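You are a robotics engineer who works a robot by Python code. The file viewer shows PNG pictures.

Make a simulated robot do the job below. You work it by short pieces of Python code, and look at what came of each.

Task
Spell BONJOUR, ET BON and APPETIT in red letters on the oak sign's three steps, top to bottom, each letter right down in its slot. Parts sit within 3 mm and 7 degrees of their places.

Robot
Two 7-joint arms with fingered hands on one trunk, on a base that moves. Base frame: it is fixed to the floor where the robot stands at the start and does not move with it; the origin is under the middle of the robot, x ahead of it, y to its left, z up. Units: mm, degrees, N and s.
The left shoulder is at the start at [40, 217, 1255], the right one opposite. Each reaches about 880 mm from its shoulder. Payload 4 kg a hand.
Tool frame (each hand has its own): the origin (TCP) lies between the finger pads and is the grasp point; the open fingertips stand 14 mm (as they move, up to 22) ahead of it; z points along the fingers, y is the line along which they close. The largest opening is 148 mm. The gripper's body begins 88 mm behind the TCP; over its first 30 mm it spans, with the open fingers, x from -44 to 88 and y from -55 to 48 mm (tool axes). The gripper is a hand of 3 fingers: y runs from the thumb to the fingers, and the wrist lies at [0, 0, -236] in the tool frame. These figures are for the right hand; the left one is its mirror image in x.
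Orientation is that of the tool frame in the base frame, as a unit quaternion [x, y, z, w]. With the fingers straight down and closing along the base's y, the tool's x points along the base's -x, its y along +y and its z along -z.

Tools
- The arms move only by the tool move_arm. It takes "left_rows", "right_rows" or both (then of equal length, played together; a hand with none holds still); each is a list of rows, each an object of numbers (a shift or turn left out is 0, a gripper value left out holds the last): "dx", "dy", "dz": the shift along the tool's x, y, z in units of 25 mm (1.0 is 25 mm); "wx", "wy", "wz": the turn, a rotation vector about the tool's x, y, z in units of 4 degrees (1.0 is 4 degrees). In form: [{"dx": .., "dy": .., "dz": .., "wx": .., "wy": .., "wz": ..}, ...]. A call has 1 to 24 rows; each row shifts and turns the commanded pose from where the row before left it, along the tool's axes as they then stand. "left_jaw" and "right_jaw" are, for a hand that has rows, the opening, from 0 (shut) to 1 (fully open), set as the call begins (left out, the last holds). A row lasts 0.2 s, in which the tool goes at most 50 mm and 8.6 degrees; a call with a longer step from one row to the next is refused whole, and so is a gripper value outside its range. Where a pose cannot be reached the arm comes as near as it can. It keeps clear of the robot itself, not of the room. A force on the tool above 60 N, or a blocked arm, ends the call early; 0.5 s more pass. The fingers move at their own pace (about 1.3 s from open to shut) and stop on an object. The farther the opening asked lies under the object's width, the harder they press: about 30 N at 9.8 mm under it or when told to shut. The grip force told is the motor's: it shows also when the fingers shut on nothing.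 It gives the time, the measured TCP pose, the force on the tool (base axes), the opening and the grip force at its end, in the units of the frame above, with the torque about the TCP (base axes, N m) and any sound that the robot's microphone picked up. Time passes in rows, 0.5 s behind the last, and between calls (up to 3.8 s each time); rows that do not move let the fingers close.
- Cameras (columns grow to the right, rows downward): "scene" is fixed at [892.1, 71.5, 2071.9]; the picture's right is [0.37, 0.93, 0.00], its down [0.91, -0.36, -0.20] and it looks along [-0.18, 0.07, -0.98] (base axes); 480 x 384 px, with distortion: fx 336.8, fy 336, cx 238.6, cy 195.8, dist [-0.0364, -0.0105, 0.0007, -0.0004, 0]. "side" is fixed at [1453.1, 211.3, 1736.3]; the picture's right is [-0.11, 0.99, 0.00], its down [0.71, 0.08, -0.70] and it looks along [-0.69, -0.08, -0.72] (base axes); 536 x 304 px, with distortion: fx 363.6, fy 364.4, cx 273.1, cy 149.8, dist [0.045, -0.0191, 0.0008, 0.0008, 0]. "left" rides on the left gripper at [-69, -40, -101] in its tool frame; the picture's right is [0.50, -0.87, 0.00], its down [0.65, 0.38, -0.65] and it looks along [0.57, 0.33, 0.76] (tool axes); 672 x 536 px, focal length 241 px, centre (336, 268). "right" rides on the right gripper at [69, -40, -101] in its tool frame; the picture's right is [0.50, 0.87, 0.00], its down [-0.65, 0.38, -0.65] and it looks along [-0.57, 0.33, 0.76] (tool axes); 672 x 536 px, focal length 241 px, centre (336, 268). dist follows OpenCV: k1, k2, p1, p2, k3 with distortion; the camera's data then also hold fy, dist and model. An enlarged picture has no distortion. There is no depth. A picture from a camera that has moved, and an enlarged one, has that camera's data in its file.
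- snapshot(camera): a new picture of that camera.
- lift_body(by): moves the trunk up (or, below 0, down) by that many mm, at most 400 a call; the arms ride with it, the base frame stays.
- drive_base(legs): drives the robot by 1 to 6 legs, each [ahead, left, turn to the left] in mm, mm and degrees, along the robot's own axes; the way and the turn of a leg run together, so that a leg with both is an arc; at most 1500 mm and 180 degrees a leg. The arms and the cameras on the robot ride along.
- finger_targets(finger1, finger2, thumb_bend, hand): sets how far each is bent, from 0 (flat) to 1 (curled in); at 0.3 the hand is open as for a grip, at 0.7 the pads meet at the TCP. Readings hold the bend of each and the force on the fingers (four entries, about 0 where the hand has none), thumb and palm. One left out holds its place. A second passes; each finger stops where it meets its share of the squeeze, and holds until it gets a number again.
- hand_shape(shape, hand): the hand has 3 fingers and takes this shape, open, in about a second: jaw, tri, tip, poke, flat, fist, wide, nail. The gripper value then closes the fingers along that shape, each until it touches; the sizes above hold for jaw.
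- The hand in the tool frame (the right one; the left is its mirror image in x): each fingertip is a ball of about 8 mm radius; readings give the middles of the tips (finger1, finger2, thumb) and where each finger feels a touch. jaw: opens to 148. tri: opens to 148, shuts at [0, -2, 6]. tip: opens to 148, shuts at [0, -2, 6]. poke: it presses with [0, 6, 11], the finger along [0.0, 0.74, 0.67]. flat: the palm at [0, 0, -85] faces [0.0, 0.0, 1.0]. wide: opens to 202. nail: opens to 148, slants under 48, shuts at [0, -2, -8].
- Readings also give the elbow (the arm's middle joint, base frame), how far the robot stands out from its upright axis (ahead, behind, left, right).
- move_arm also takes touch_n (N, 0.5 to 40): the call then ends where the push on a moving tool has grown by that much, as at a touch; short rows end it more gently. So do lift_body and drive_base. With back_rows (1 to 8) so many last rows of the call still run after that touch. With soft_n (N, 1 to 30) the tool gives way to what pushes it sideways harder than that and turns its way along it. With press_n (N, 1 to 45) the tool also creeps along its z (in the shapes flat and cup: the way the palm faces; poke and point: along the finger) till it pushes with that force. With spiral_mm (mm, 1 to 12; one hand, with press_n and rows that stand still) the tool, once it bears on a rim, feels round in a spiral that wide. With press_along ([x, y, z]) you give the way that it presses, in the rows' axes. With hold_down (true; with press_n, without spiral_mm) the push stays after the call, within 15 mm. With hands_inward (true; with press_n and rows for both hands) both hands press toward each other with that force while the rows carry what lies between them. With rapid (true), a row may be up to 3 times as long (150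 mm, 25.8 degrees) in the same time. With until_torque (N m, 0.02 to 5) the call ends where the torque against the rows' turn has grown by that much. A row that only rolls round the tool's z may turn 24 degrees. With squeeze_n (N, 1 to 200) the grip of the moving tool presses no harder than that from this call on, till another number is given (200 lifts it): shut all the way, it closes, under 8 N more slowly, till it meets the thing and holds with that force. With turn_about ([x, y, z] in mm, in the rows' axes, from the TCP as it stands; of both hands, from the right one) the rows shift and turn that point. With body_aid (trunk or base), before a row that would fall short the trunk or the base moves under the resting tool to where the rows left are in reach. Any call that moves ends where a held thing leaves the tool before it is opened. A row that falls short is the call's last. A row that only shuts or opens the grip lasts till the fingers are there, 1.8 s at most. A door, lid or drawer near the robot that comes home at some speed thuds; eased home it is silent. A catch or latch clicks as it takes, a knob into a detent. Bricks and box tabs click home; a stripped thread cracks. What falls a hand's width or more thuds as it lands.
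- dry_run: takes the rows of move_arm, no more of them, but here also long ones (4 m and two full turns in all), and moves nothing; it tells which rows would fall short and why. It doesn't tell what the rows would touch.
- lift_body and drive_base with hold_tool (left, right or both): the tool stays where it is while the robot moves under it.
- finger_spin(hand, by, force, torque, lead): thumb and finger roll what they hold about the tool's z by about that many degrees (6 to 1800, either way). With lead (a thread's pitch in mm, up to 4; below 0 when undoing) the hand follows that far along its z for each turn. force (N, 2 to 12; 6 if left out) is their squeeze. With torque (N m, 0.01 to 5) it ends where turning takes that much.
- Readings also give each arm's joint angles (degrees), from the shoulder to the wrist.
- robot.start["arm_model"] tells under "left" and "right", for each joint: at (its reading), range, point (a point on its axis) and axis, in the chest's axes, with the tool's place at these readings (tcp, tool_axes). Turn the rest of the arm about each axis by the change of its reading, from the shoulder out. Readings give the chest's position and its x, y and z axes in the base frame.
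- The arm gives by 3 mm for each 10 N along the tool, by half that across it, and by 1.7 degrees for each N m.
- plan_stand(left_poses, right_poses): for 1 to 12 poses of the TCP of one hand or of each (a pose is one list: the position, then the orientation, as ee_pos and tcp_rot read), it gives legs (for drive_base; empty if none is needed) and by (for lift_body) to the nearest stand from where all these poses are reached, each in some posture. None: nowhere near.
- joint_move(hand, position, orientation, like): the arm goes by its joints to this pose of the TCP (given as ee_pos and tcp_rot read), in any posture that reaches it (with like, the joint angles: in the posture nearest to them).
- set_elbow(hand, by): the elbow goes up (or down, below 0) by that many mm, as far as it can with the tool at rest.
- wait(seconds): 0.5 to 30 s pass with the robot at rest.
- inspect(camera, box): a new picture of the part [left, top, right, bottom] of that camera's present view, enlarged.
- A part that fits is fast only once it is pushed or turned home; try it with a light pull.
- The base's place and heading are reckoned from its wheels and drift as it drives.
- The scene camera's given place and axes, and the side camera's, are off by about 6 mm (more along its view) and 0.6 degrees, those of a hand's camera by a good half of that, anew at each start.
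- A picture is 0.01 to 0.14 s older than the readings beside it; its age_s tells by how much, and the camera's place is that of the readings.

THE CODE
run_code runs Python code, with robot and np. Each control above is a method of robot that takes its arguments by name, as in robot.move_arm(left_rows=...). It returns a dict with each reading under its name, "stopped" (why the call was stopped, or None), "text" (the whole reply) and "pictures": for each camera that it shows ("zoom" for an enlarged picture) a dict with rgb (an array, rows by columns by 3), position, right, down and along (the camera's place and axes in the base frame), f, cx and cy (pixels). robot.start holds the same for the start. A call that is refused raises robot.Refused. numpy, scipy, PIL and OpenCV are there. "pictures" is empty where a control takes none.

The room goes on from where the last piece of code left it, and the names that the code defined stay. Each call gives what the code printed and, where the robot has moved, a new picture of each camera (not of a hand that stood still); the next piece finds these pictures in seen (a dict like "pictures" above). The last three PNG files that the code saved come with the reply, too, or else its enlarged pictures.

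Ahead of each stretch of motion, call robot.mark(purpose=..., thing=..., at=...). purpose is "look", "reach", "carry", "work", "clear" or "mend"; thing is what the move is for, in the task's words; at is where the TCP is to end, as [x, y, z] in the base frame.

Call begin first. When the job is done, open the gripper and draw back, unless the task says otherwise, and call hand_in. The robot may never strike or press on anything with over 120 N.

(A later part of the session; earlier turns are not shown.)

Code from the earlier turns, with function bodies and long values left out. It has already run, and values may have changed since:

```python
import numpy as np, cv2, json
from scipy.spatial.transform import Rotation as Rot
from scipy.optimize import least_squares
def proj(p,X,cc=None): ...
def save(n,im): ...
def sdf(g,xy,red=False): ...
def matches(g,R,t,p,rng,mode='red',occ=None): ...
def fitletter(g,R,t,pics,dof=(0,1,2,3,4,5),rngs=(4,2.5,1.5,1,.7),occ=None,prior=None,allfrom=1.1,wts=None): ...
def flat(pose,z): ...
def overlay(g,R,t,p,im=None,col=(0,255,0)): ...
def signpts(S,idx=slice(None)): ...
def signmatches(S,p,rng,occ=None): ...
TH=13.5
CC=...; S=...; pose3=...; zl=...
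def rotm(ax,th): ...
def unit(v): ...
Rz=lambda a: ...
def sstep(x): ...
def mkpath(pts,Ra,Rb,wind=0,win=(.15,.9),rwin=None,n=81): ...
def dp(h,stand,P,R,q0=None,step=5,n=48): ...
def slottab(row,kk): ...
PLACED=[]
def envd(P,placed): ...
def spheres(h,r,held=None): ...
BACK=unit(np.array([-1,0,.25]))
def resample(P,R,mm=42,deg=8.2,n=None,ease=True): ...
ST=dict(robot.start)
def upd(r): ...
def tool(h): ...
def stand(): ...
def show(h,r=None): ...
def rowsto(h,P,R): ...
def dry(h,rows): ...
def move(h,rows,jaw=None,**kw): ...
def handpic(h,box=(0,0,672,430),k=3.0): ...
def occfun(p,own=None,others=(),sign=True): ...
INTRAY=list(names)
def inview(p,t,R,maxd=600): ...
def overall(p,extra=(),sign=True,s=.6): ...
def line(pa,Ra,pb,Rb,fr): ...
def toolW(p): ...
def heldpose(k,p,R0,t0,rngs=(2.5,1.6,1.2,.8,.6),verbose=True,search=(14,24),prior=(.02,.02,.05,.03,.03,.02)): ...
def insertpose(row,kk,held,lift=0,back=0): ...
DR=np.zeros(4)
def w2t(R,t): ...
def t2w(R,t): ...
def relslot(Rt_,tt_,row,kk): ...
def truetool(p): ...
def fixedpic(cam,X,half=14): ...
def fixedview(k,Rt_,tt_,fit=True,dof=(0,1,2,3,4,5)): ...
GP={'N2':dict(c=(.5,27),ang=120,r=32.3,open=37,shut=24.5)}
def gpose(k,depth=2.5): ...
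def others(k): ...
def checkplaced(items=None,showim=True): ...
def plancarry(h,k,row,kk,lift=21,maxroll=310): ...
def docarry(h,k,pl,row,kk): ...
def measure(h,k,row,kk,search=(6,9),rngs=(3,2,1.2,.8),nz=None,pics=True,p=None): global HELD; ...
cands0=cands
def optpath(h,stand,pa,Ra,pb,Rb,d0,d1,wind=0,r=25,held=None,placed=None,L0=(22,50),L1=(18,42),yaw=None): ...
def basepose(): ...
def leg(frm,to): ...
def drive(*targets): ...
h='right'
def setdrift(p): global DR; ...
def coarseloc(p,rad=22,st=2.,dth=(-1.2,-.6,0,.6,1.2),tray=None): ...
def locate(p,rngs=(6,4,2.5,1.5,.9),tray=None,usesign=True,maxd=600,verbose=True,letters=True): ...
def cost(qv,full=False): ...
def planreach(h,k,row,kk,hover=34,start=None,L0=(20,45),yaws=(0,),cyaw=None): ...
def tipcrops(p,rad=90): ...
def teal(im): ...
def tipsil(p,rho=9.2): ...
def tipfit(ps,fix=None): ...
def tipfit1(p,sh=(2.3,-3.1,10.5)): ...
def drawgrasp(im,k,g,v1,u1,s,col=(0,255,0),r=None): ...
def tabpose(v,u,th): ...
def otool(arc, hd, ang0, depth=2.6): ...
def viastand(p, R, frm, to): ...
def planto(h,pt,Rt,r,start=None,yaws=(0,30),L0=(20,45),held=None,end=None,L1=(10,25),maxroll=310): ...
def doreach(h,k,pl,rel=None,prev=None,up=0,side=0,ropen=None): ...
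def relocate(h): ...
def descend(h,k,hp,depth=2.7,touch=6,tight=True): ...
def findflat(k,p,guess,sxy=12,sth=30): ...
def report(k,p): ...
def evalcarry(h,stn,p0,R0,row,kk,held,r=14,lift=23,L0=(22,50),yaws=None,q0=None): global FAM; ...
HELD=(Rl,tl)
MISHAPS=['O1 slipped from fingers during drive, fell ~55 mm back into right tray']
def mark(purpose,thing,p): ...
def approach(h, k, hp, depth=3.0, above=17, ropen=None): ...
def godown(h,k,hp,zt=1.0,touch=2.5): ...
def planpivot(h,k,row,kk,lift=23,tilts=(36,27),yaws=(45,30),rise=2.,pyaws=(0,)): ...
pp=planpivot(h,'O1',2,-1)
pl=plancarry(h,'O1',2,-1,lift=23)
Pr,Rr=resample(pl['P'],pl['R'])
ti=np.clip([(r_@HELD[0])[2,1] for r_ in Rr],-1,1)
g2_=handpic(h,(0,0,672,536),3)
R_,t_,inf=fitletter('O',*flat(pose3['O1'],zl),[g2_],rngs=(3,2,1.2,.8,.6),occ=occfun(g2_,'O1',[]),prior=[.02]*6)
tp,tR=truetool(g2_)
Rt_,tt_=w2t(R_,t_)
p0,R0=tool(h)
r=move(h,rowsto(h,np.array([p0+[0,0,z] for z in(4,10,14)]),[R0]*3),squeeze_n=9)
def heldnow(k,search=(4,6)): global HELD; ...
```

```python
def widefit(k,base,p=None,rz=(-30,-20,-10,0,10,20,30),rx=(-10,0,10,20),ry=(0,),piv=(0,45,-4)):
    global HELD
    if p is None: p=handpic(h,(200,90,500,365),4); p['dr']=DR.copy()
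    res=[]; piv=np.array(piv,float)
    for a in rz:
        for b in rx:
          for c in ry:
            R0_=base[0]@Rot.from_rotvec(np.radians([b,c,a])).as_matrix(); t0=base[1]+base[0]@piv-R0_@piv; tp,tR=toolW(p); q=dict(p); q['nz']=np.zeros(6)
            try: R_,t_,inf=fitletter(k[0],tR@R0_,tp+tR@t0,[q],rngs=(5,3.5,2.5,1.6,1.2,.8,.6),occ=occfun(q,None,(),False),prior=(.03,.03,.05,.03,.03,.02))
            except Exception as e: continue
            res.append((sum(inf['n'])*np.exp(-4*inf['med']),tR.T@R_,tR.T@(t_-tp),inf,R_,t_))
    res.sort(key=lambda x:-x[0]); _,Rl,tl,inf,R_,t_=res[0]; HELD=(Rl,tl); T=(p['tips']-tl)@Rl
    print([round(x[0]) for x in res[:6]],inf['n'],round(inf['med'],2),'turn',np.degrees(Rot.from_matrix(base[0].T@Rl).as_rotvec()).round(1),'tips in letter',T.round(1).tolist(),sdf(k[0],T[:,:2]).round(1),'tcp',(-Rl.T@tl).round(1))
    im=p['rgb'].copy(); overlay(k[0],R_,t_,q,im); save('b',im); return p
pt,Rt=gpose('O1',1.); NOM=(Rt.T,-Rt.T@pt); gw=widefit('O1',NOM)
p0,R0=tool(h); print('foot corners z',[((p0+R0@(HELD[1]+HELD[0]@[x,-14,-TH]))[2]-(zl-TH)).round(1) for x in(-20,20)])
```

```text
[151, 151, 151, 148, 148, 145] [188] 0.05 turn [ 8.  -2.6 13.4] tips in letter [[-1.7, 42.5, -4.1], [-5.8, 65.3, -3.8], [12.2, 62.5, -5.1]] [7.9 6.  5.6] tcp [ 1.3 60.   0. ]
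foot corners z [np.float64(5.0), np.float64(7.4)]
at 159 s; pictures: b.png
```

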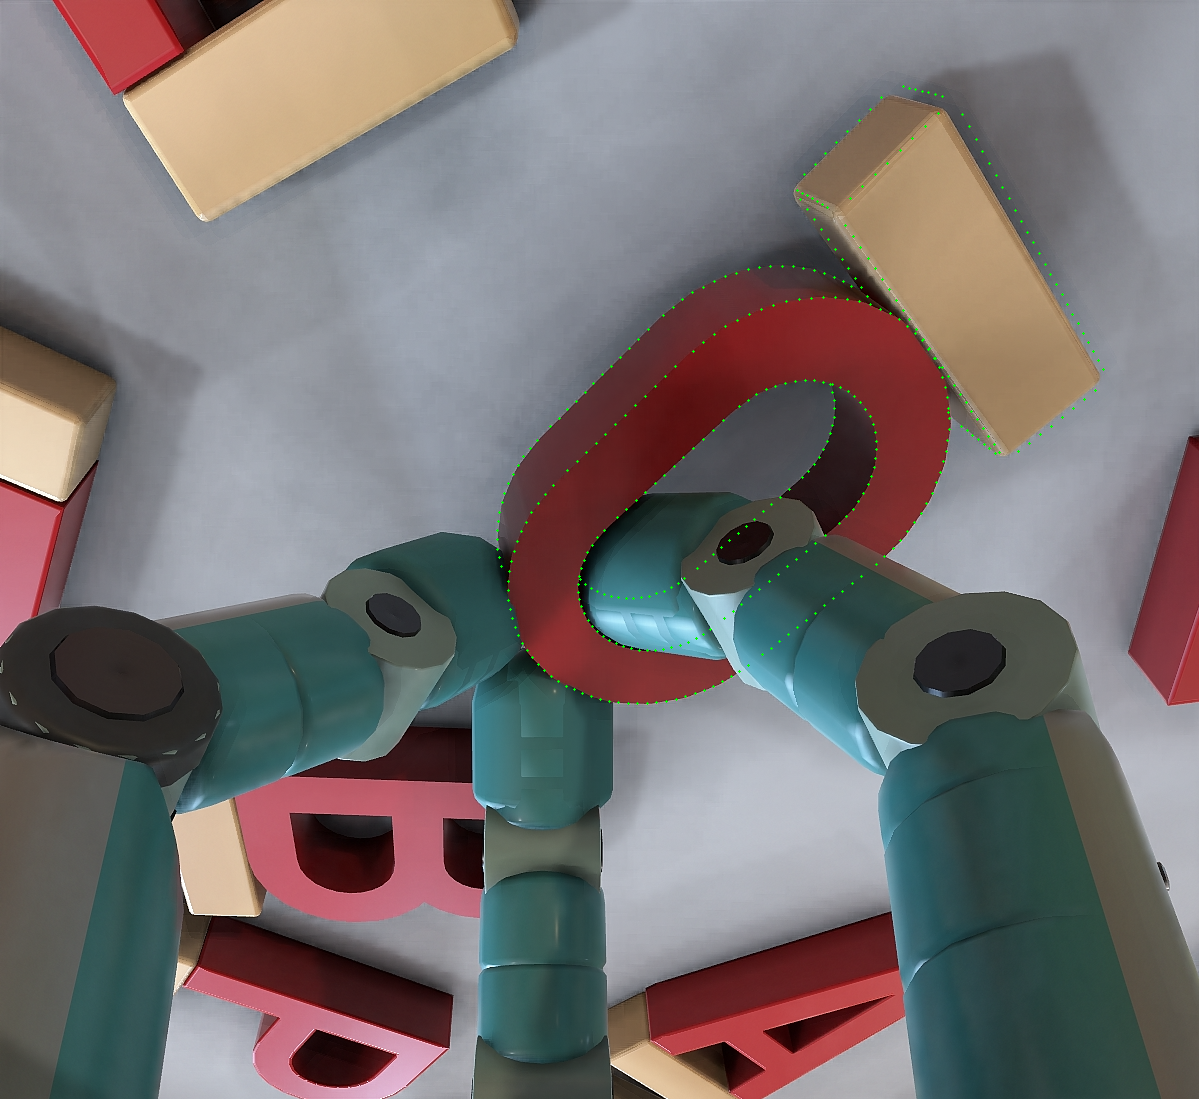

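```python
r=upd(robot.wait(seconds=2)); show(h,r); H1=HELD
gw=widefit('O1',H1,rz=(-8,0,8),rx=(-6,0,6,12))
```

```text
right t 161.0 stop None p [ 231.2 -412.1  832.5] z [-0.  0. -1.] F [0.0, -0.1, -0.6] gap 10.8 grip 5.7 ff [8.1, 3.5, 0.0, 0.0, 4.1, 0.0] 
   tips [[14.6, 7.2, 6.5], [-8.6, 4.9, 3.6], [-0.4, -11.1, 5.8]] r [16.3  9.9 11.1] q [ 60.  76. -75.  63. 116. -87. -36.] elb [ -13. -531. 1148.]
    left_mean force : [-0.03, -0.01, 0.0]
    right_mean force : [-0.09, 0.08, -0.28]
    right_touch : [[9.0, 4.6, 6.0], [-2.2, 6.6, 4.9], [3.3, -6.4, 4.0]]
[141, 137, 135, 129, 128, 128] [175] 0.05 turn [-3.3 -0.2 -4.7] tips in letter [[0.0, 42.2, -4.3], [-6.2, 64.8, -2.8], [11.5, 62.8, -5.9]] [8.9 5.7 5.6] tcp [ 1.7 58.9  0.8]
at 161 s; pictures: scene, side, b.png
```

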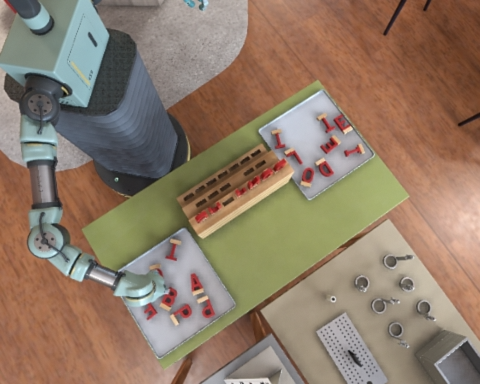

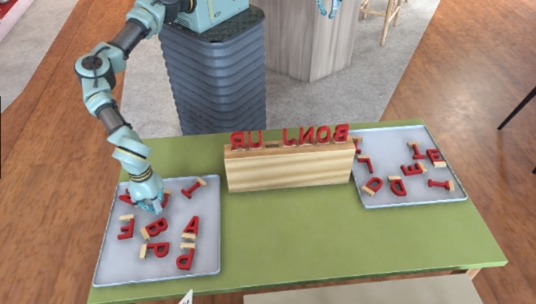

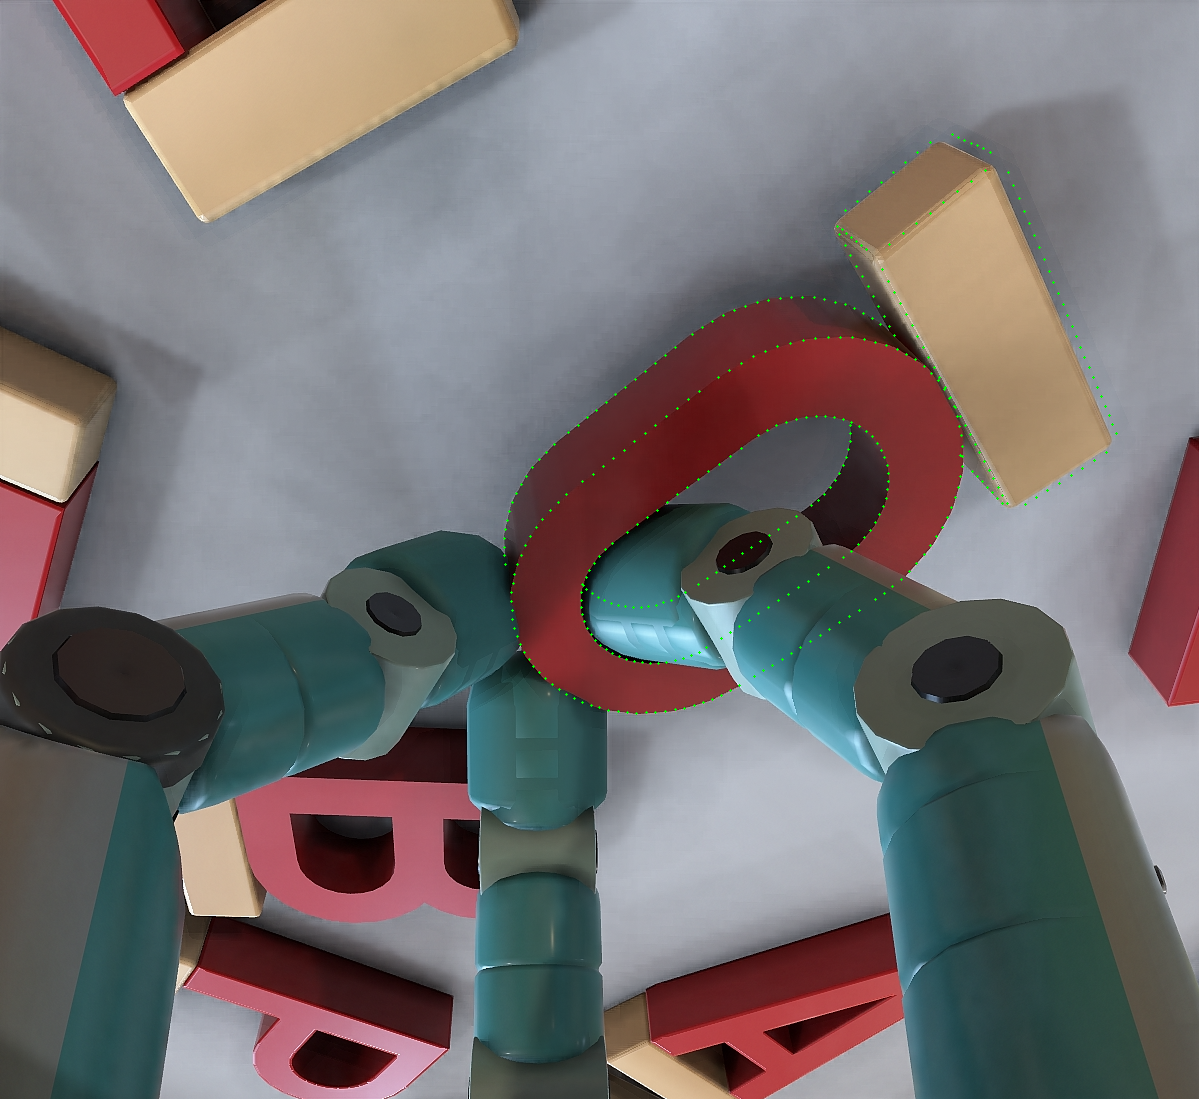

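```python
pl=plancarry(h,'O1',2,-1,lift=25)
if pl is not None:
    r=docarry(h,'O1',pl,2,-1)
    if not r['stopped']: gw=widefit('O1',HELD,rz=(-12,-4,4,12),rx=(-8,0,8)); g,m=measure(h,'O1',2,-1,search=None)
```

```text
carry roll -21 len 521 m 14 jump 20 viol 1 [  41.   32.  -50.  115.   13. -131.    5.] dry: None
rows 20 err [-17.   -0.3   5.3] [0.13 1.27 0.66]
right t 165.6 stop stopped in row 20 (right hand): the held thing left the tool; the commanded pose is now the measured one p [ 116.4  -53.  1050.2] z [ 0.99  0.07 -0.1 ] F [-0.1, -0.6, 0.9] gap 0.1 grip 0.9 ff [0.0, 0.1, 0.0, 0.0, 0.0, 0.0] 
   tips [[8.3, 5.1, 6.3], [-6.6, 5.0, 7.0], [0.1, -8.4, 7.6]] r [9.7 8.3 8.4] q [  57.   39.  -71.  120.   46. -158.   40.] elb [  -6. -328. 1043.]
    right joints allow a turn about the tool's z of : [220.0, -220.0]
    stopped in row 20 (right hand) : the held thing left the tool; the commanded pose is now the measured one
at 166 s; pictures: scene, right, side
```

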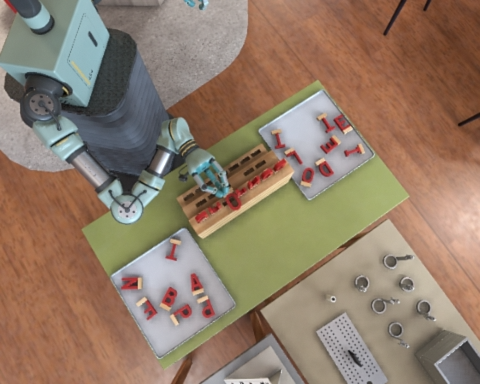

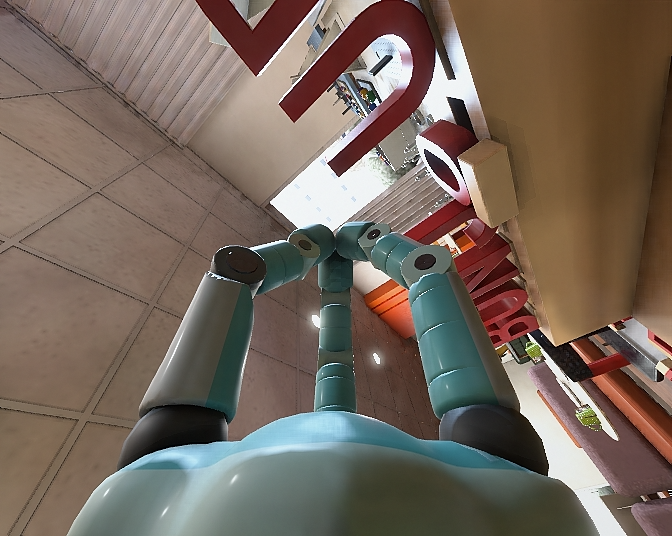

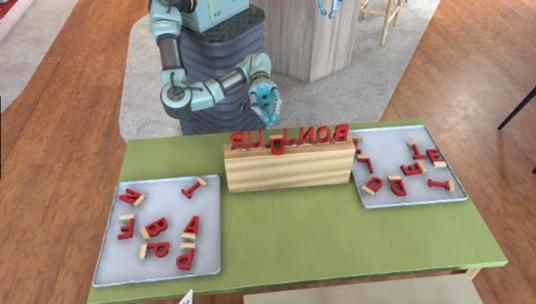

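```python
MISHAPS.append('O1 slipped again at the end of the carry, fell flat onto the top step')
print(ST['text'][-900:])
a_=fixedpic('scene',t2w(np.eye(3),np.array([141,-45,965.]))[1]); b_=fixedpic('side',t2w(np.eye(3),np.array([141,-45,965.]))[1]); print(a_['rgb'].shape,b_['rgb'].shape)
H_=min(a_['rgb'].shape[0],b_['rgb'].shape[0]); save('a',np.hstack([a_['rgb'][:H_],b_['rgb'][:H_]]))
hp=handpic(h,(200,0,672,400),3); hp['dr']=DR.copy(); save('b',hp['rgb'])
checkplaced(PLACED,False)
```

```text
right_ee_pos: [661.6, 113.7, 1050.2]
right_tcp_rot: [-0.242, 0.702, -0.024, 0.67]
right_wrist_force: [-0.1, -0.6, 0.9]
right_torque: [0.01, 0.0, -0.02]
right_finger_gap: 0.1
right_gripper_force: 0.9
right_shape: tri
right_bend: [0.69, 0.7, 0.7]
right_finger forces: [0.0, 0.1, 0.0, 0.0, 0.0, 0.0]
right_fingertips: [[8.3, 5.1, 6.3], [-6.6, 5.0, 7.0], [0.1, -8.4, 7.6]]
right_joint angles: [56.6, 39.0, -71.4, 119.8, 46.3, -157.6, 40.0]
right_elbow: [604.2, -181.4, 1043.2]
right joints allow a turn about the tool's z of: [220.0, -220.0]
trunk travel left (down, up): [-373.0, 132.0]
robot x, y, heading: [86.2, -209.2, 58.0]
stands out: [599.0, 276.0, 618.0, 495.0]
chest position: [87.9, -204.0, 1202.3]
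chest axes: [[0.526, 0.8504, -0.0036], [-0.8505, 0.526, -0.0007], [0.0013, 0.0034, 1.0]]
stopped in row 20 (right hand): the held thing left the tool; the commanded pose is now the measured one
(384, 480, 3) (306, 536, 3)
placed B2 [-0.1  0.6  2.5] [ 0.3 -0.1 -0. ] [184, 203] 0.09
placed N2 [-0.   0.   2.1] [ 0.1 -0.2 -0.2] [217, 224] 0.12
placed J [0.1 1.8 1.7] [ 0.7 -0.7  0.5] [160, 149] 0.2
placed O3 [-0.   0.6  2. ] [ 0.  -0.3 -0.2] [160, 226] 0.11
placed R [-0.1  0.5  1.9] [ 0.1 -0.2  0.1] [185, 295] 0.11
placed U [0.1 0.7 1.7] [ 0.2 -0.3 -0.5] [272, 259] 0.13
at 166 s; pictures: a.png, b.png
```

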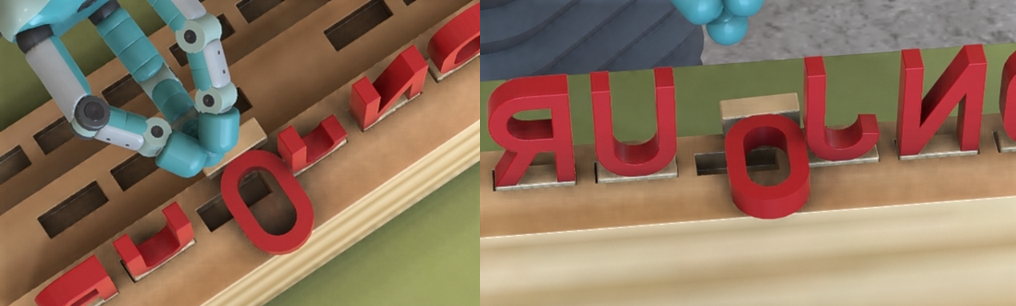

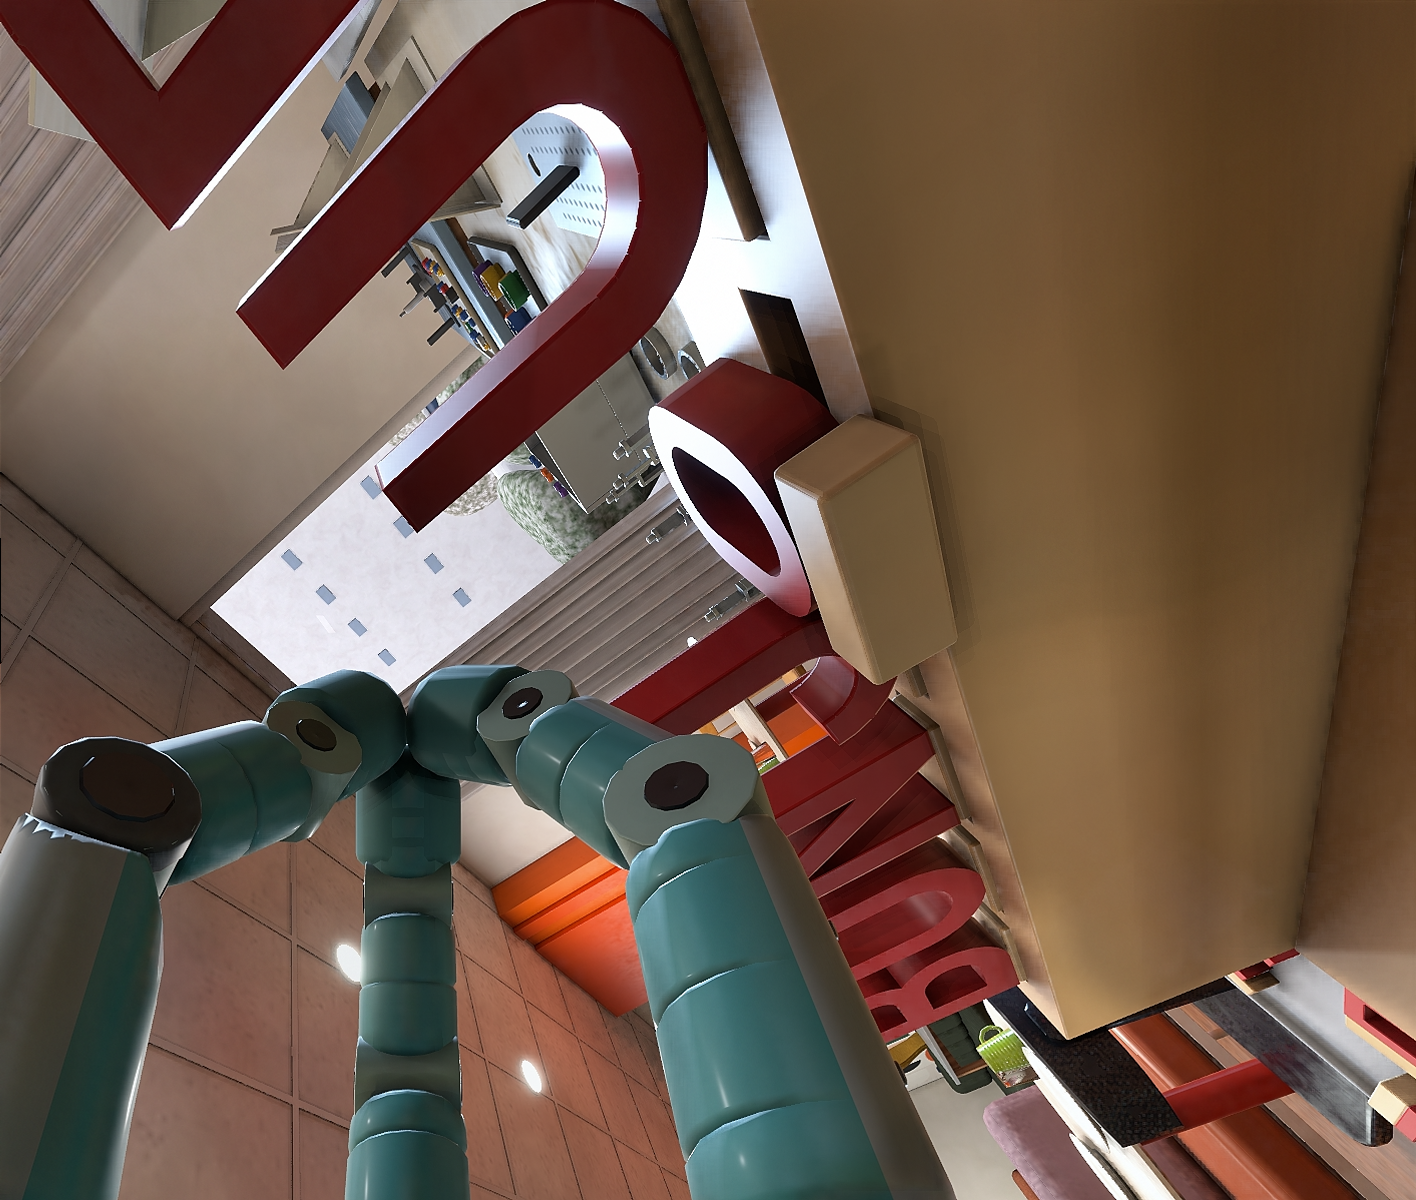

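```python
zs_=S[3]+S[10]; print('step z',zs_)
hp=handpic(h,(0,0,672,536),3); hp['dr']=DR.copy(); locate(hp,(3,2,1.2,.8))
def fixedpic6(c,X): return fixedpic(c,X)
Xw=t2w(np.eye(3),np.array([150,-42,970.]))[1]; ps=[fixedpic('scene',Xw),fixedpic('side',Xw)]
tp,tR=truetool(hp); tRw,tpw=t2w(tR,tp); oc=occfun(dict(tool=(tpw,tRw),tips=hp['tips'],dr=np.zeros(4)),None,[(k2,t2w(*slottab(r2,kk2))) for k2,r2,kk2 in PLACED],True)
res=[]
for v_ in(122,127):
  for u_ in(-36,-41):
    for hd in(-10,-4,2):
        R_,t_=t2w(Rz(hd-90),np.array([v_,u_,zs_+TH]))
        R_,t_,inf=fitletter('O',R_,t_,ps,dof=(0,1,5),rngs=(6,4,2.5,1.5,1,.8),occ=oc,prior=[.02]*6); res.append((sum(inf['n'])*np.exp(-3*inf['med']),R_,t_,inf))
_,R_,t_,inf=max(res,key=lambda x:x[0]); print(inf['n'],inf['med'],w2t(R_,t_)[1])
R_,t_,inf=fitletter('O',R_,t_,ps+[hp],rngs=(2,1.2,.8,.7),occ=oc,prior=[.05]*6); RO_,tO_=w2t(R_,t_); print(inf['n'],inf['med'],tO_,np.degrees(Rot.from_matrix(RO_@Rz(90)).as_rotvec()))
ims=[]
for p_ in ps:
    im=p_['rgb'].copy(); overlay('O',R_,t_,p_,im); ims.append(cv2.resize(im[:306],None,fx=1.3,fy=1.3))
save('a',np.hstack(ims)); save('b',overall(hp,[('O',R_,t_)],s=.55))
```

```text
step z 960.953337445378
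locate [ 3.78  5.94 -4.7   0.41 -1.17 -1.49] med 0.219 [('E1', 59)] 234
[297, 314] 0.3666062636907155 [122.94 -36.62 974.45]
[309, 343, 167] 0.18615460647664722 [123.47 -37.   975.9 ] [ 4.21 -0.34 -0.62]
at 166 s; pictures: a.png, b.png
```

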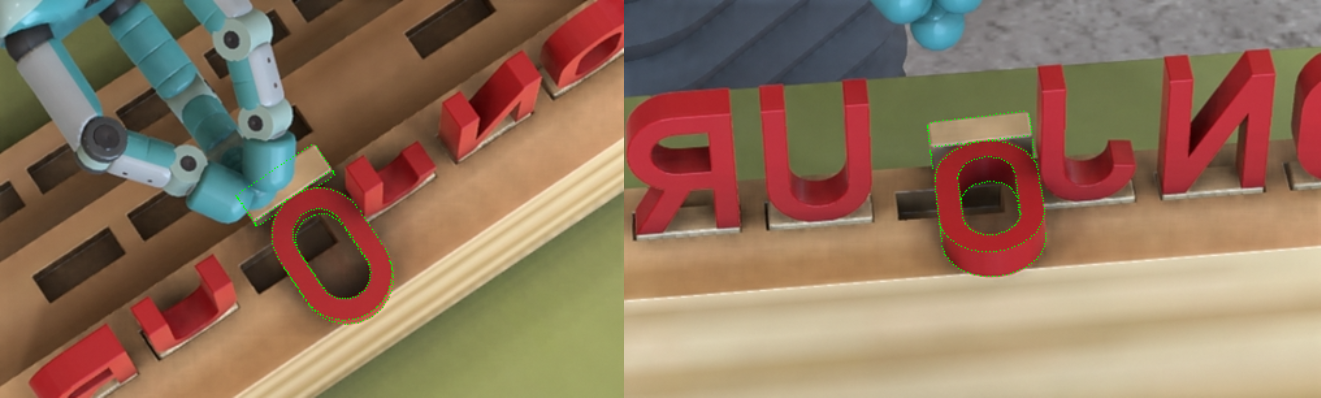

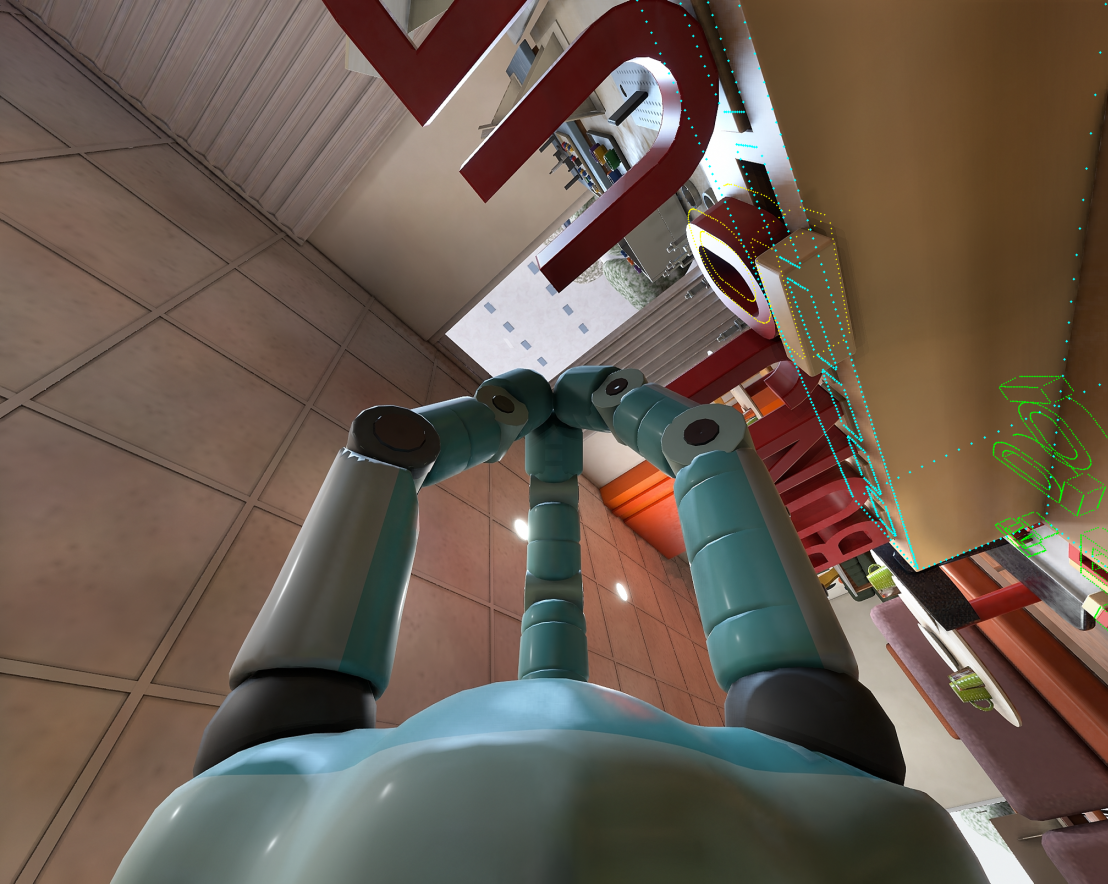

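```python
PP={}
def checkplaced(items=None,showim=True):
    ims=[]
    for k,row,kk in (items or PLACED[-1:]):
        Rb,tb=slottab(row,kk); R,t=t2w(Rb,tb+[0,0,2]); ps=[fixedpic(c,t+R@[0,15,0]) for c in(('scene','side') if row==2 else ('scene',))]
        oc=occfun({},k,[(k2,PP.get(k2,t2w(*slottab(r2,kk2)))) for k2,r2,kk2 in PLACED],True)
        R,t,inf=fitletter(k[0],R,t,ps,rngs=(2,1.2,.8),occ=oc,prior=(.05,.05,.05,.1,.1,.1) if row==2 else (.3,.5,.3,.3,.3,.3)); Rf,tf=w2t(R,t)
        e,w=relslot(Rf,tf,row,kk); print('placed',k,e.round(1),w.round(1),inf['n'],round(inf['med'],2)); PP[k]=(R,t)
        if showim: ims.append(fixedview(k,Rf,tf,False)[2])
    if showim: save('c',ims[-1])
def locate(p,rngs=(6,4,2.5,1.5,.9),tray=None,usesign=True,maxd=600,verbose=True,letters=True,extra=()):
    p.setdefault('nz',np.zeros(6)); Ps,_=signpts(S); tray=INTRAY if tray is None else tray
    lm=[(k,flat(pose3[k],zl)) for k in tray]+list(PP.items()); oth=lm+list(extra)
    for rng in rngs:
        n0=p['nz'].copy(); LMs=[]
        for k,(R,t) in lm:
            if letters and inview(p,t,R,maxd):
                m=matches(k[0],R,t,p,rng,'red' if (rng>1.1 or k in PP) else 'all',occfun(p,k,oth))
                if len(m[0])>15: LMs.append((k,R,t,m))
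        SMs=signmatches(S,p,rng,occfun(p,None,oth,False)) if usesign else None
        def f(dx):
            x=n0+dx; c2={p['cam']:CC[p['cam']]+x}; r=[]
            for k,R,t,(P,uv,nn,sc) in LMs: r.append(((proj(p,P@R.T+t,c2)-uv)*nn).sum(1)/sc*(.6 if k in PP else 1))
            if SMs is not None and len(SMs[0])>20: idx,uv,nn,sc=SMs; r.append(((proj(p,Ps[idx],c2)-uv)*nn).sum(1)/sc)
            return np.concatenate(r+[x*[.05,.05,.05,.2,.2,.2]])
        s=least_squares(f,np.zeros(6),loss='cauchy',f_scale=max(.15,rng*.25)); p['nz']=n0+s.x
    if verbose: print('locate',p['nz'].round(2),'med',np.median(abs(s.fun)).round(3),[(k,len(m[0])) for k,_,_,m in LMs],0 if SMs is None else len(SMs[0]))
checkplaced(PLACED,False)
R_,t_,inf=fitletter('O',*t2w(Rz(-90),np.array([123.2,-36.8,975.6])),ps,rngs=(3,2,1.2,.8,.7),occ=oc,prior=[.05]*6); print(inf['n'],inf['med'],w2t(R_,t_)[1],np.degrees(Rot.from_matrix(w2t(R_,t_)[0]@Rz(90)).as_rotvec()))
hp['nz']=np.zeros(6); locate(hp,(4,3,2,1.2,.8),extra=[('O1',(R_,t_))]); tp,tR=truetool(hp); print('true-read',tp-tool(h)[0])
R_,t_,inf=fitletter('O',R_,t_,ps+[hp],rngs=(2,1.2,.8,.7),occ=oc,prior=[.05]*6); RO_,tO_=w2t(R_,t_); print(inf['n'],inf['med'],tO_,np.degrees(Rot.from_matrix(RO_@Rz(90)).as_rotvec()))
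save('b',overall(hp,[('O',R_,t_)]+[(k[0],)+v for k,v in PP.items()],s=.55))
```

```text
placed B2 [-0.1  0.5  2.5] [ 0.2 -0.1 -0.1] [153, 176] 0.07
placed N2 [-0.   0.   2.1] [ 0.1 -0.2 -0.2] [172, 210] 0.11
placed J [0.1 1.6 1.9] [ 0.5 -0.6  0.6] [125, 139] 0.18
placed O3 [-0.1  0.4  2. ] [-0.2 -0.3 -0.2] [124, 201] 0.09
placed R [-0.   0.5  1.9] [ 0.1 -0.3  0.1] [153, 262] 0.1
placed U [0.1 0.6 1.7] [ 0.1 -0.3 -0.6] [225, 248] 0.13
[323, 343] 0.18151709915637915 [123.52 -37.02 976.09] [ 4.23 -0.18 -0.58]
locate [-0.11 -3.73 -0.76 -0.16  0.08 -0.05] med 0.135 [('E1', 108), ('B2', 38), ('N2', 46), ('J', 44), ('O3', 25), ('R', 61), ('U', 137)] 211
true-read [ 1.59 -2.22 -2.11]
[309, 337, 215] 0.1591687561258887 [123.49 -36.92 976.21] [ 3.12 -0.01 -0.69]
at 166 s; pictures: b.png
```

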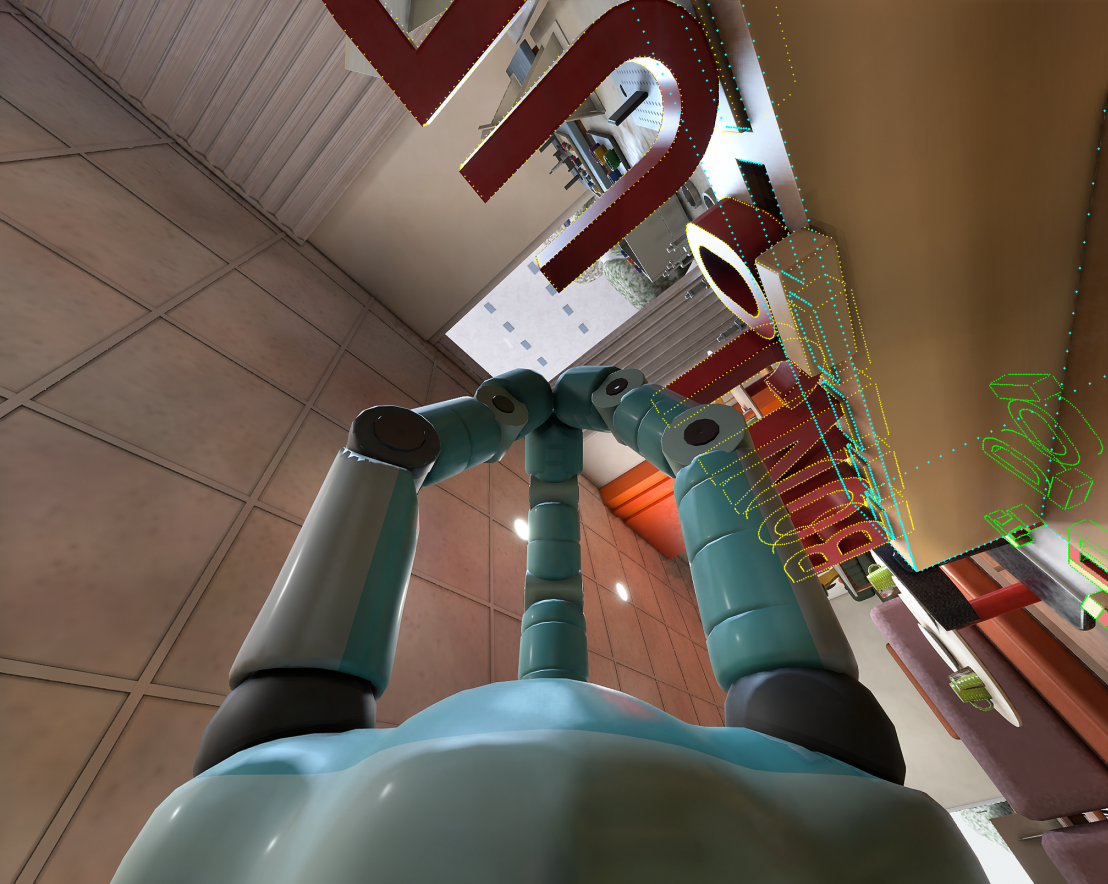

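```python
RO_=Rot.from_rotvec(np.radians([3.6,-.1,-.65])).as_matrix()@Rz(-90); tO_=np.array([123.5,-37,976.1]); stn=stand(); print(stn)
for ang in(180,60,-60):
    GP['O1']=dict(c=(0,57.4),ang=ang,r=13.5,open=18.4,shut=11.5); pt,Rt=gpose('O1',-.5); out=[]
    for nm,(Ra,ta) in(('pick',(RO_,tO_)),('mid',(rotm(np.array([0,-1.,0]),np.radians(45))@Rz(-90),np.array([130,-48,990.]))),('slot',slottab(2,-1))):
        Q,m_,E=cands0('right',stn,ta+Ra@pt+([0,0,18] if nm=='slot' else 0),Ra@Rt); ok=(Q[:,2]<15)&(Q[:,5]<0) if len(Q) else []
        if len(Q) and ok.any():
            Q,m_=Q[ok],m_[ok]; j=np.argmax(m_); j2=np.argmin(abs(Q[:,2]+80)); print(ang,nm,'best',round(m_[j]),Q[j].round(),' near q3=-80',round(m_[j2]),Q[j2].round())
        else: print(ang,nm,None)
```

```text
(np.float64(-514.1397209614455), np.float64(-233.2557134371407), np.float64(45.2403865270266), np.float64(1202.3))
180 pick best 39 [  83.   37.  -71.   54.  118. -117.  101.]  near q3=-80 39 [  87.   37.  -80.   54.  121. -112.   99.]
180 mid best 32 [  85.   44.  -84.  101.   86. -125.  140.]  near q3=-80 32 [  85.   44.  -84.  101.   86. -125.  140.]
180 slot best 34 [  40.   31.  -52.  110.    5. -130.  118.]  near q3=-80 10 [  58.   37.  -78.  110.   38. -154.  154.]
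60 pick best 39 [  83.   37.  -71.   54.  118. -117.  -19.]  near q3=-80 39 [  87.   37.  -80.   54.  121. -112.  -21.]
60 mid best 46 [  92.   44.  -95.  101.   87. -118.   20.]  near q3=-80 39 [  85.   44.  -84.  101.   86. -125.   20.]
60 slot best 34 [  40.   31.  -52.  110.    5. -130.   -2.]  near q3=-80 10 [  58.   37.  -78.  110.   38. -154.   34.]
-60 pick best 36 [  80.   35.  -62.   54.  115. -123. -136.]  near q3=-80 31 [  87.   37.  -80.   54.  121. -112. -141.]
-60 mid best 46 [  92.   44.  -95.  101.   87. -118. -100.]  near q3=-80 39 [  85.   44.  -84.  101.   86. -125. -100.]
-60 slot best 34 [  40.   31.  -52.  110.    5. -130. -122.]  near q3=-80 10 [  58.   37.  -78.  110.   38. -154.  -86.]
at 166 s; pictures: none, as the robot has not moved
```

```python
GP['O1']=dict(c=(0,57.4),ang=180,r=13.5,open=18.4,shut=11.5); pt,Rt=gpose('O1',-.5); pg,Rg=tO_+RO_@pt,RO_@Rt; print(pg)
def standup(held,p0,R0,row,kk,lift=19,n=13):
    Rl,tl=held; e=np.array([0,-14,-TH]); Ra,ta=R0@Rl,p0+R0@tl; Rb,tb=slottab(row,kk); e0,e1=ta+Ra@e,tb+Rb@e+[0,0,lift]
    s=np.linspace(0,1,n+1)[1:]; a=np.interp(s,[0,1/n,2/n,1-1/n,1],[0,.035,.11,.955,1]); w=Rot.from_matrix(Rb@Ra.T).as_rotvec(); P=[];R=[]
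    for si,ai in zip(s,a):
        M=Rot.from_rotvec(w*ai).as_matrix()@Ra; E=e0+(e1-e0)*np.array([sstep(np.clip((si-.15)/.85,0,1)),sstep(min(1,si*3)),min(1,si*4)]); t=E-M@e; R.append(M@Rl.T); P.append(t-R[-1]@tl)
    return np.array(P),np.array(R)
NOM=(Rt.T,-Rt.T@pt); Pu,Ru=standup(NOM,pg,Rg,2,-1); SP,SR=spheres(h,14); X=Pu[:,None]+np.einsum('nij,kj->nki',Ru,SP)
print('clear',(envd(X,PLACED)-SR).min(1).round(1)); print(Pu.round())
pl=planto(h,pg+Rg@[0,0,-42],Rg,18.4,start=unit(np.array([-.3,0,1.])),yaws=(0,15),L0=(8,20),L1=(12,30))
a=resample(pl['P'],pl['R'],n=10,ease=False); print('dry all',dry(h,rowsto(h,np.vstack([a[0],pg,Pu]),np.concatenate([a[1],[Rg],Ru]))),len(resample(pl['P'],pl['R'])[0]),pl['clmid'])
```

```text
[180.9  -37.62 975.68]
clear [-1.1  6.6 14.9 17.6 17.5 16.9 17.  17.9 19.1 19.4 19.4 19.6 19.8]
[[ 180.  -40.  981.]
 [ 178.  -45.  990.]
 [ 176.  -49. 1000.]
 [ 174.  -52. 1008.]
 [ 171.  -53. 1016.]
 [ 168.  -53. 1022.]
 [ 165.  -53. 1028.]
 [ 161.  -52. 1032.]
 [ 156.  -52. 1036.]
 [ 150.  -52. 1038.]
 [ 144.  -52. 1039.]
 [ 138.  -51. 1038.]
 [ 135.  -51. 1037.]]
cost 2872 yaw 15 roll 118 len 125 m 11 jump 12 viol 2 [  81.   34.  -54.   54.  117. -136.  110.] dry: None
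dry all None 21 27.313928702499148
at 166 s; pictures: scene, side
```

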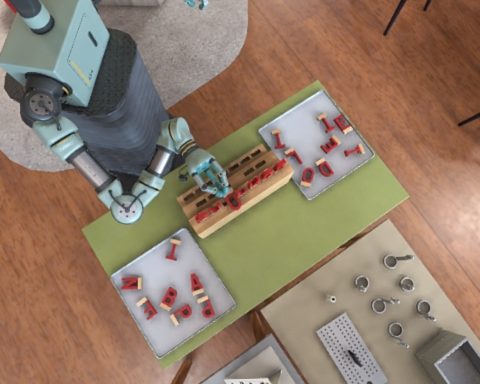

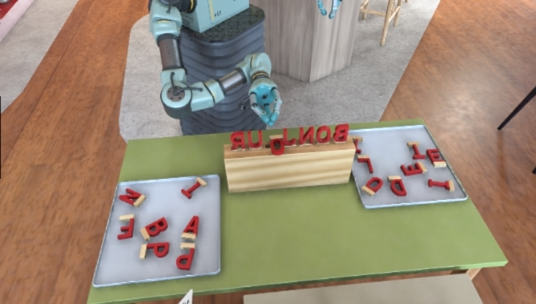

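```python
PURP='mend'
r=doreach(h,'O1',pl)
def lookO():
    global RO_,tO_
    p=handpic(h,(0,0,672,536),3); p['dr']=DR.copy(); R_,t_=t2w(RO_,tO_); locate(p,(4,3,2,1.2,.8),extra=[('O1',(R_,t_))]); tp,tR=truetool(p); print('true-read',(tp-tool(h)[0]).round(1))
    R2,t2,inf=fitletter('O',R_,t_,[p],dof=(0,1,5),rngs=(2,1.2,.8),occ=occfun(p,None,list(PP.items())),prior=[.2]*6); print('refit',inf['n'],inf['x'].round(2),round(inf['med'],2))
    if inf['n'][0]>60: RO_,tO_=w2t(R2,t2)
    print('tips in letter',((p['tips']@tR.T+tp-tO_)@RO_).round(1).tolist(),'tcp',((tp-tO_)@RO_).round(1))
    save('a',overall(p,[('O',R2,t2)]+[(k[0],)+v for k,v in PP.items()],s=.55)); return p
hp=lookO()
```

```text
right t 171.2 stop None p [ 181.4  -41.6 1016.6] z [-0.    0.07 -1.  ] F [-0.7, 0.1, -0.3] gap 21.4 grip 0.0 ff [0.0, 0.0, 0.0, 0.0, 0.1, 0.0] 
   tips [[15.7, 8.6, 5.4], [-15.8, 9.3, 6.6], [0.4, -18.0, 5.7]] r [17.9 18.3 18. ] q [  82.   36.  -58.   56.  120. -134.  110.] elb [  19. -276. 1177.]
    right joints allow a turn about the tool's z of : [70.0, -290.0]
err [ 0.6 -1.4 -1. ]
locate [-0.64  1.46  0.85 -0.06  0.05 -0.2 ] med 0.129 [('P1', 117), ('A', 93), ('P2', 55), ('B1', 323), ('N2', 73), ('J', 62)] 572
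true-read [ 0.4 -1.8  0.3]
refit [219] [-0.34 -0.2   0.6 ] 0.09
tips in letter [[-11.8, 67.2, 35.6], [19.7, 67.8, 34.3], [3.4, 40.6, 35.4]] tcp [ 3.9 58.6 41. ]
at 171 s; pictures: scene, right, side, a.png
```

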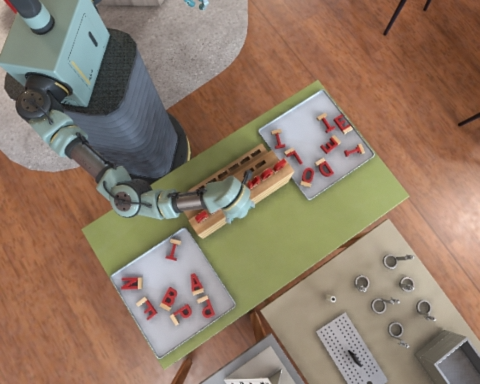

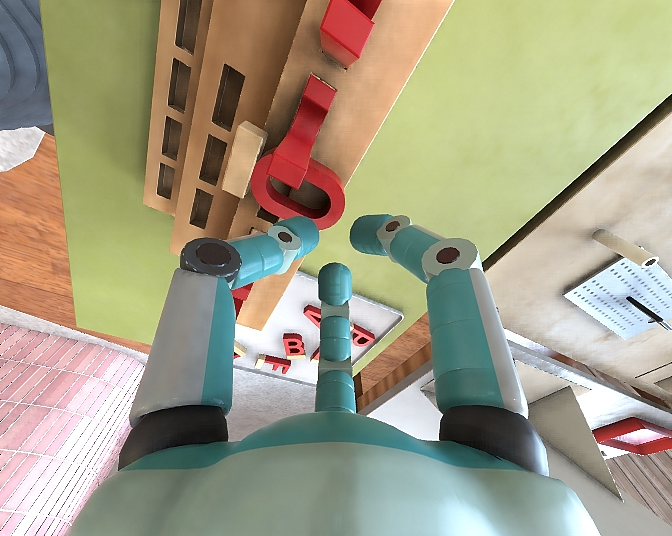

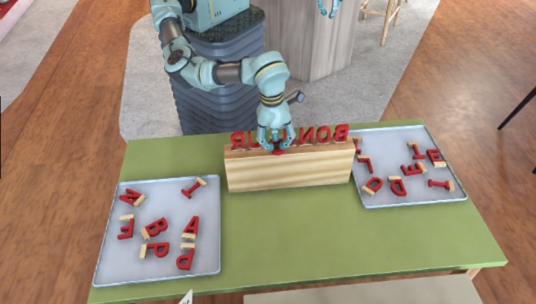

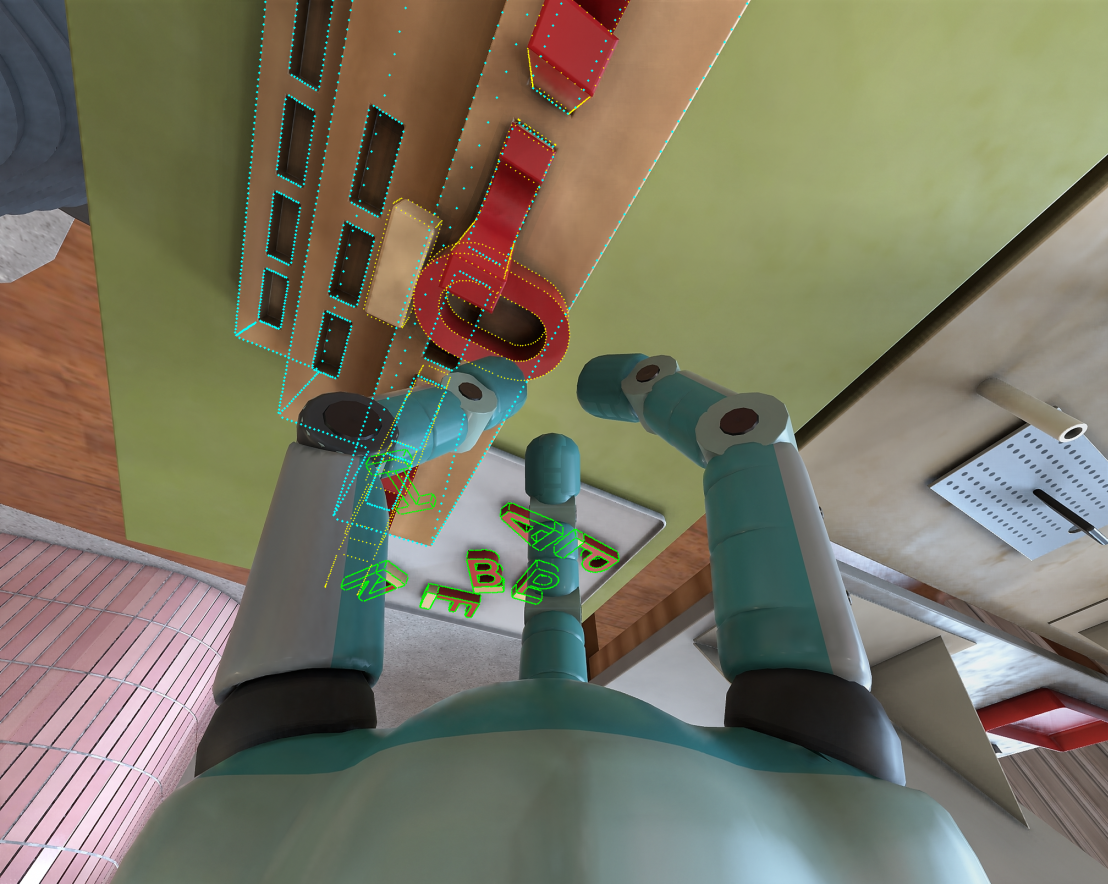

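```python
pt,Rt=gpose('O1',-1.0); pg,Rg=tO_+RO_@pt,RO_@Rt; tp,tR=truetool(hp); p0,R0=tool(h); pr,Rr=p0+(pg-tp),Rg@tR.T@R0; nrm=RO_[:,2]
mark('reach','letter O',pr); P,R=line(p0,R0,pr+nrm*17,Rr,[.35,.75,1]); r=move(h,rowsto(h,P,R)); print('err above',(tool(h)[0]-P[-1]).round(1))
P=np.array([pr+nrm*z for z in(15,12,8,4.5,2.5,1,0)]); r=move(h,rowsto(h,P,[Rr]*len(P)),touch_n=3); show(h,r); print('err',(tool(h)[0]-pr).round(1))
hp=lookO()
```

```text
err above [-0.2  1.6  1.3]
right t 174.6 stop stopped in row 7 (right hand): the force on the tool changed by as much as was asked; the commanded pose now lies on the row's line, as far along as the tool got p [178.8 -34.3 977. ] z [ 0.01  0.07 -1.  ] F [0.3, 0.0, 1.5] gap 20.1 grip 0.1 ff [0.0, 0.0, 0.0, 0.1, 2.5, 0.1] 
   tips [[15.7, 8.6, 5.4], [-15.8, 9.3, 6.6], [0.4, -18.0, 5.7]] r [17.9 18.3 18. ] q [  76.   35.  -54.   58.  112. -129.  108.] elb [  20. -276. 1149.]
    right_touch : [None, None, [-4.4, -18.8, 14.8]]
    right joints allow a turn about the tool's z of : [70.0, -290.0]
    stopped in row 7 (right hand) : the force on the tool changed by as much as was asked; the commanded pose now lies on the row's line, as far along as the tool got
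err [-1.5  0.9  2.1]
locate [ 0.37  0.86  0.82 -0.08  0.16 -0.02] med 0.131 [('P1', 100), ('A', 113), ('P2', 37), ('B1', 327), ('N2', 64), ('J', 68)] 512
true-read [ 1.3 -0.8  0. ]
refit [137] [-0.31 -0.   -2.11] 0.1
tips in letter [[-18.7, 64.9, -4.6], [12.8, 66.6, -5.9], [-2.5, 38.8, -5.2]] tcp [-2.7 56.7  0.7]
at 175 s; pictures: scene, right, side, a.png
```

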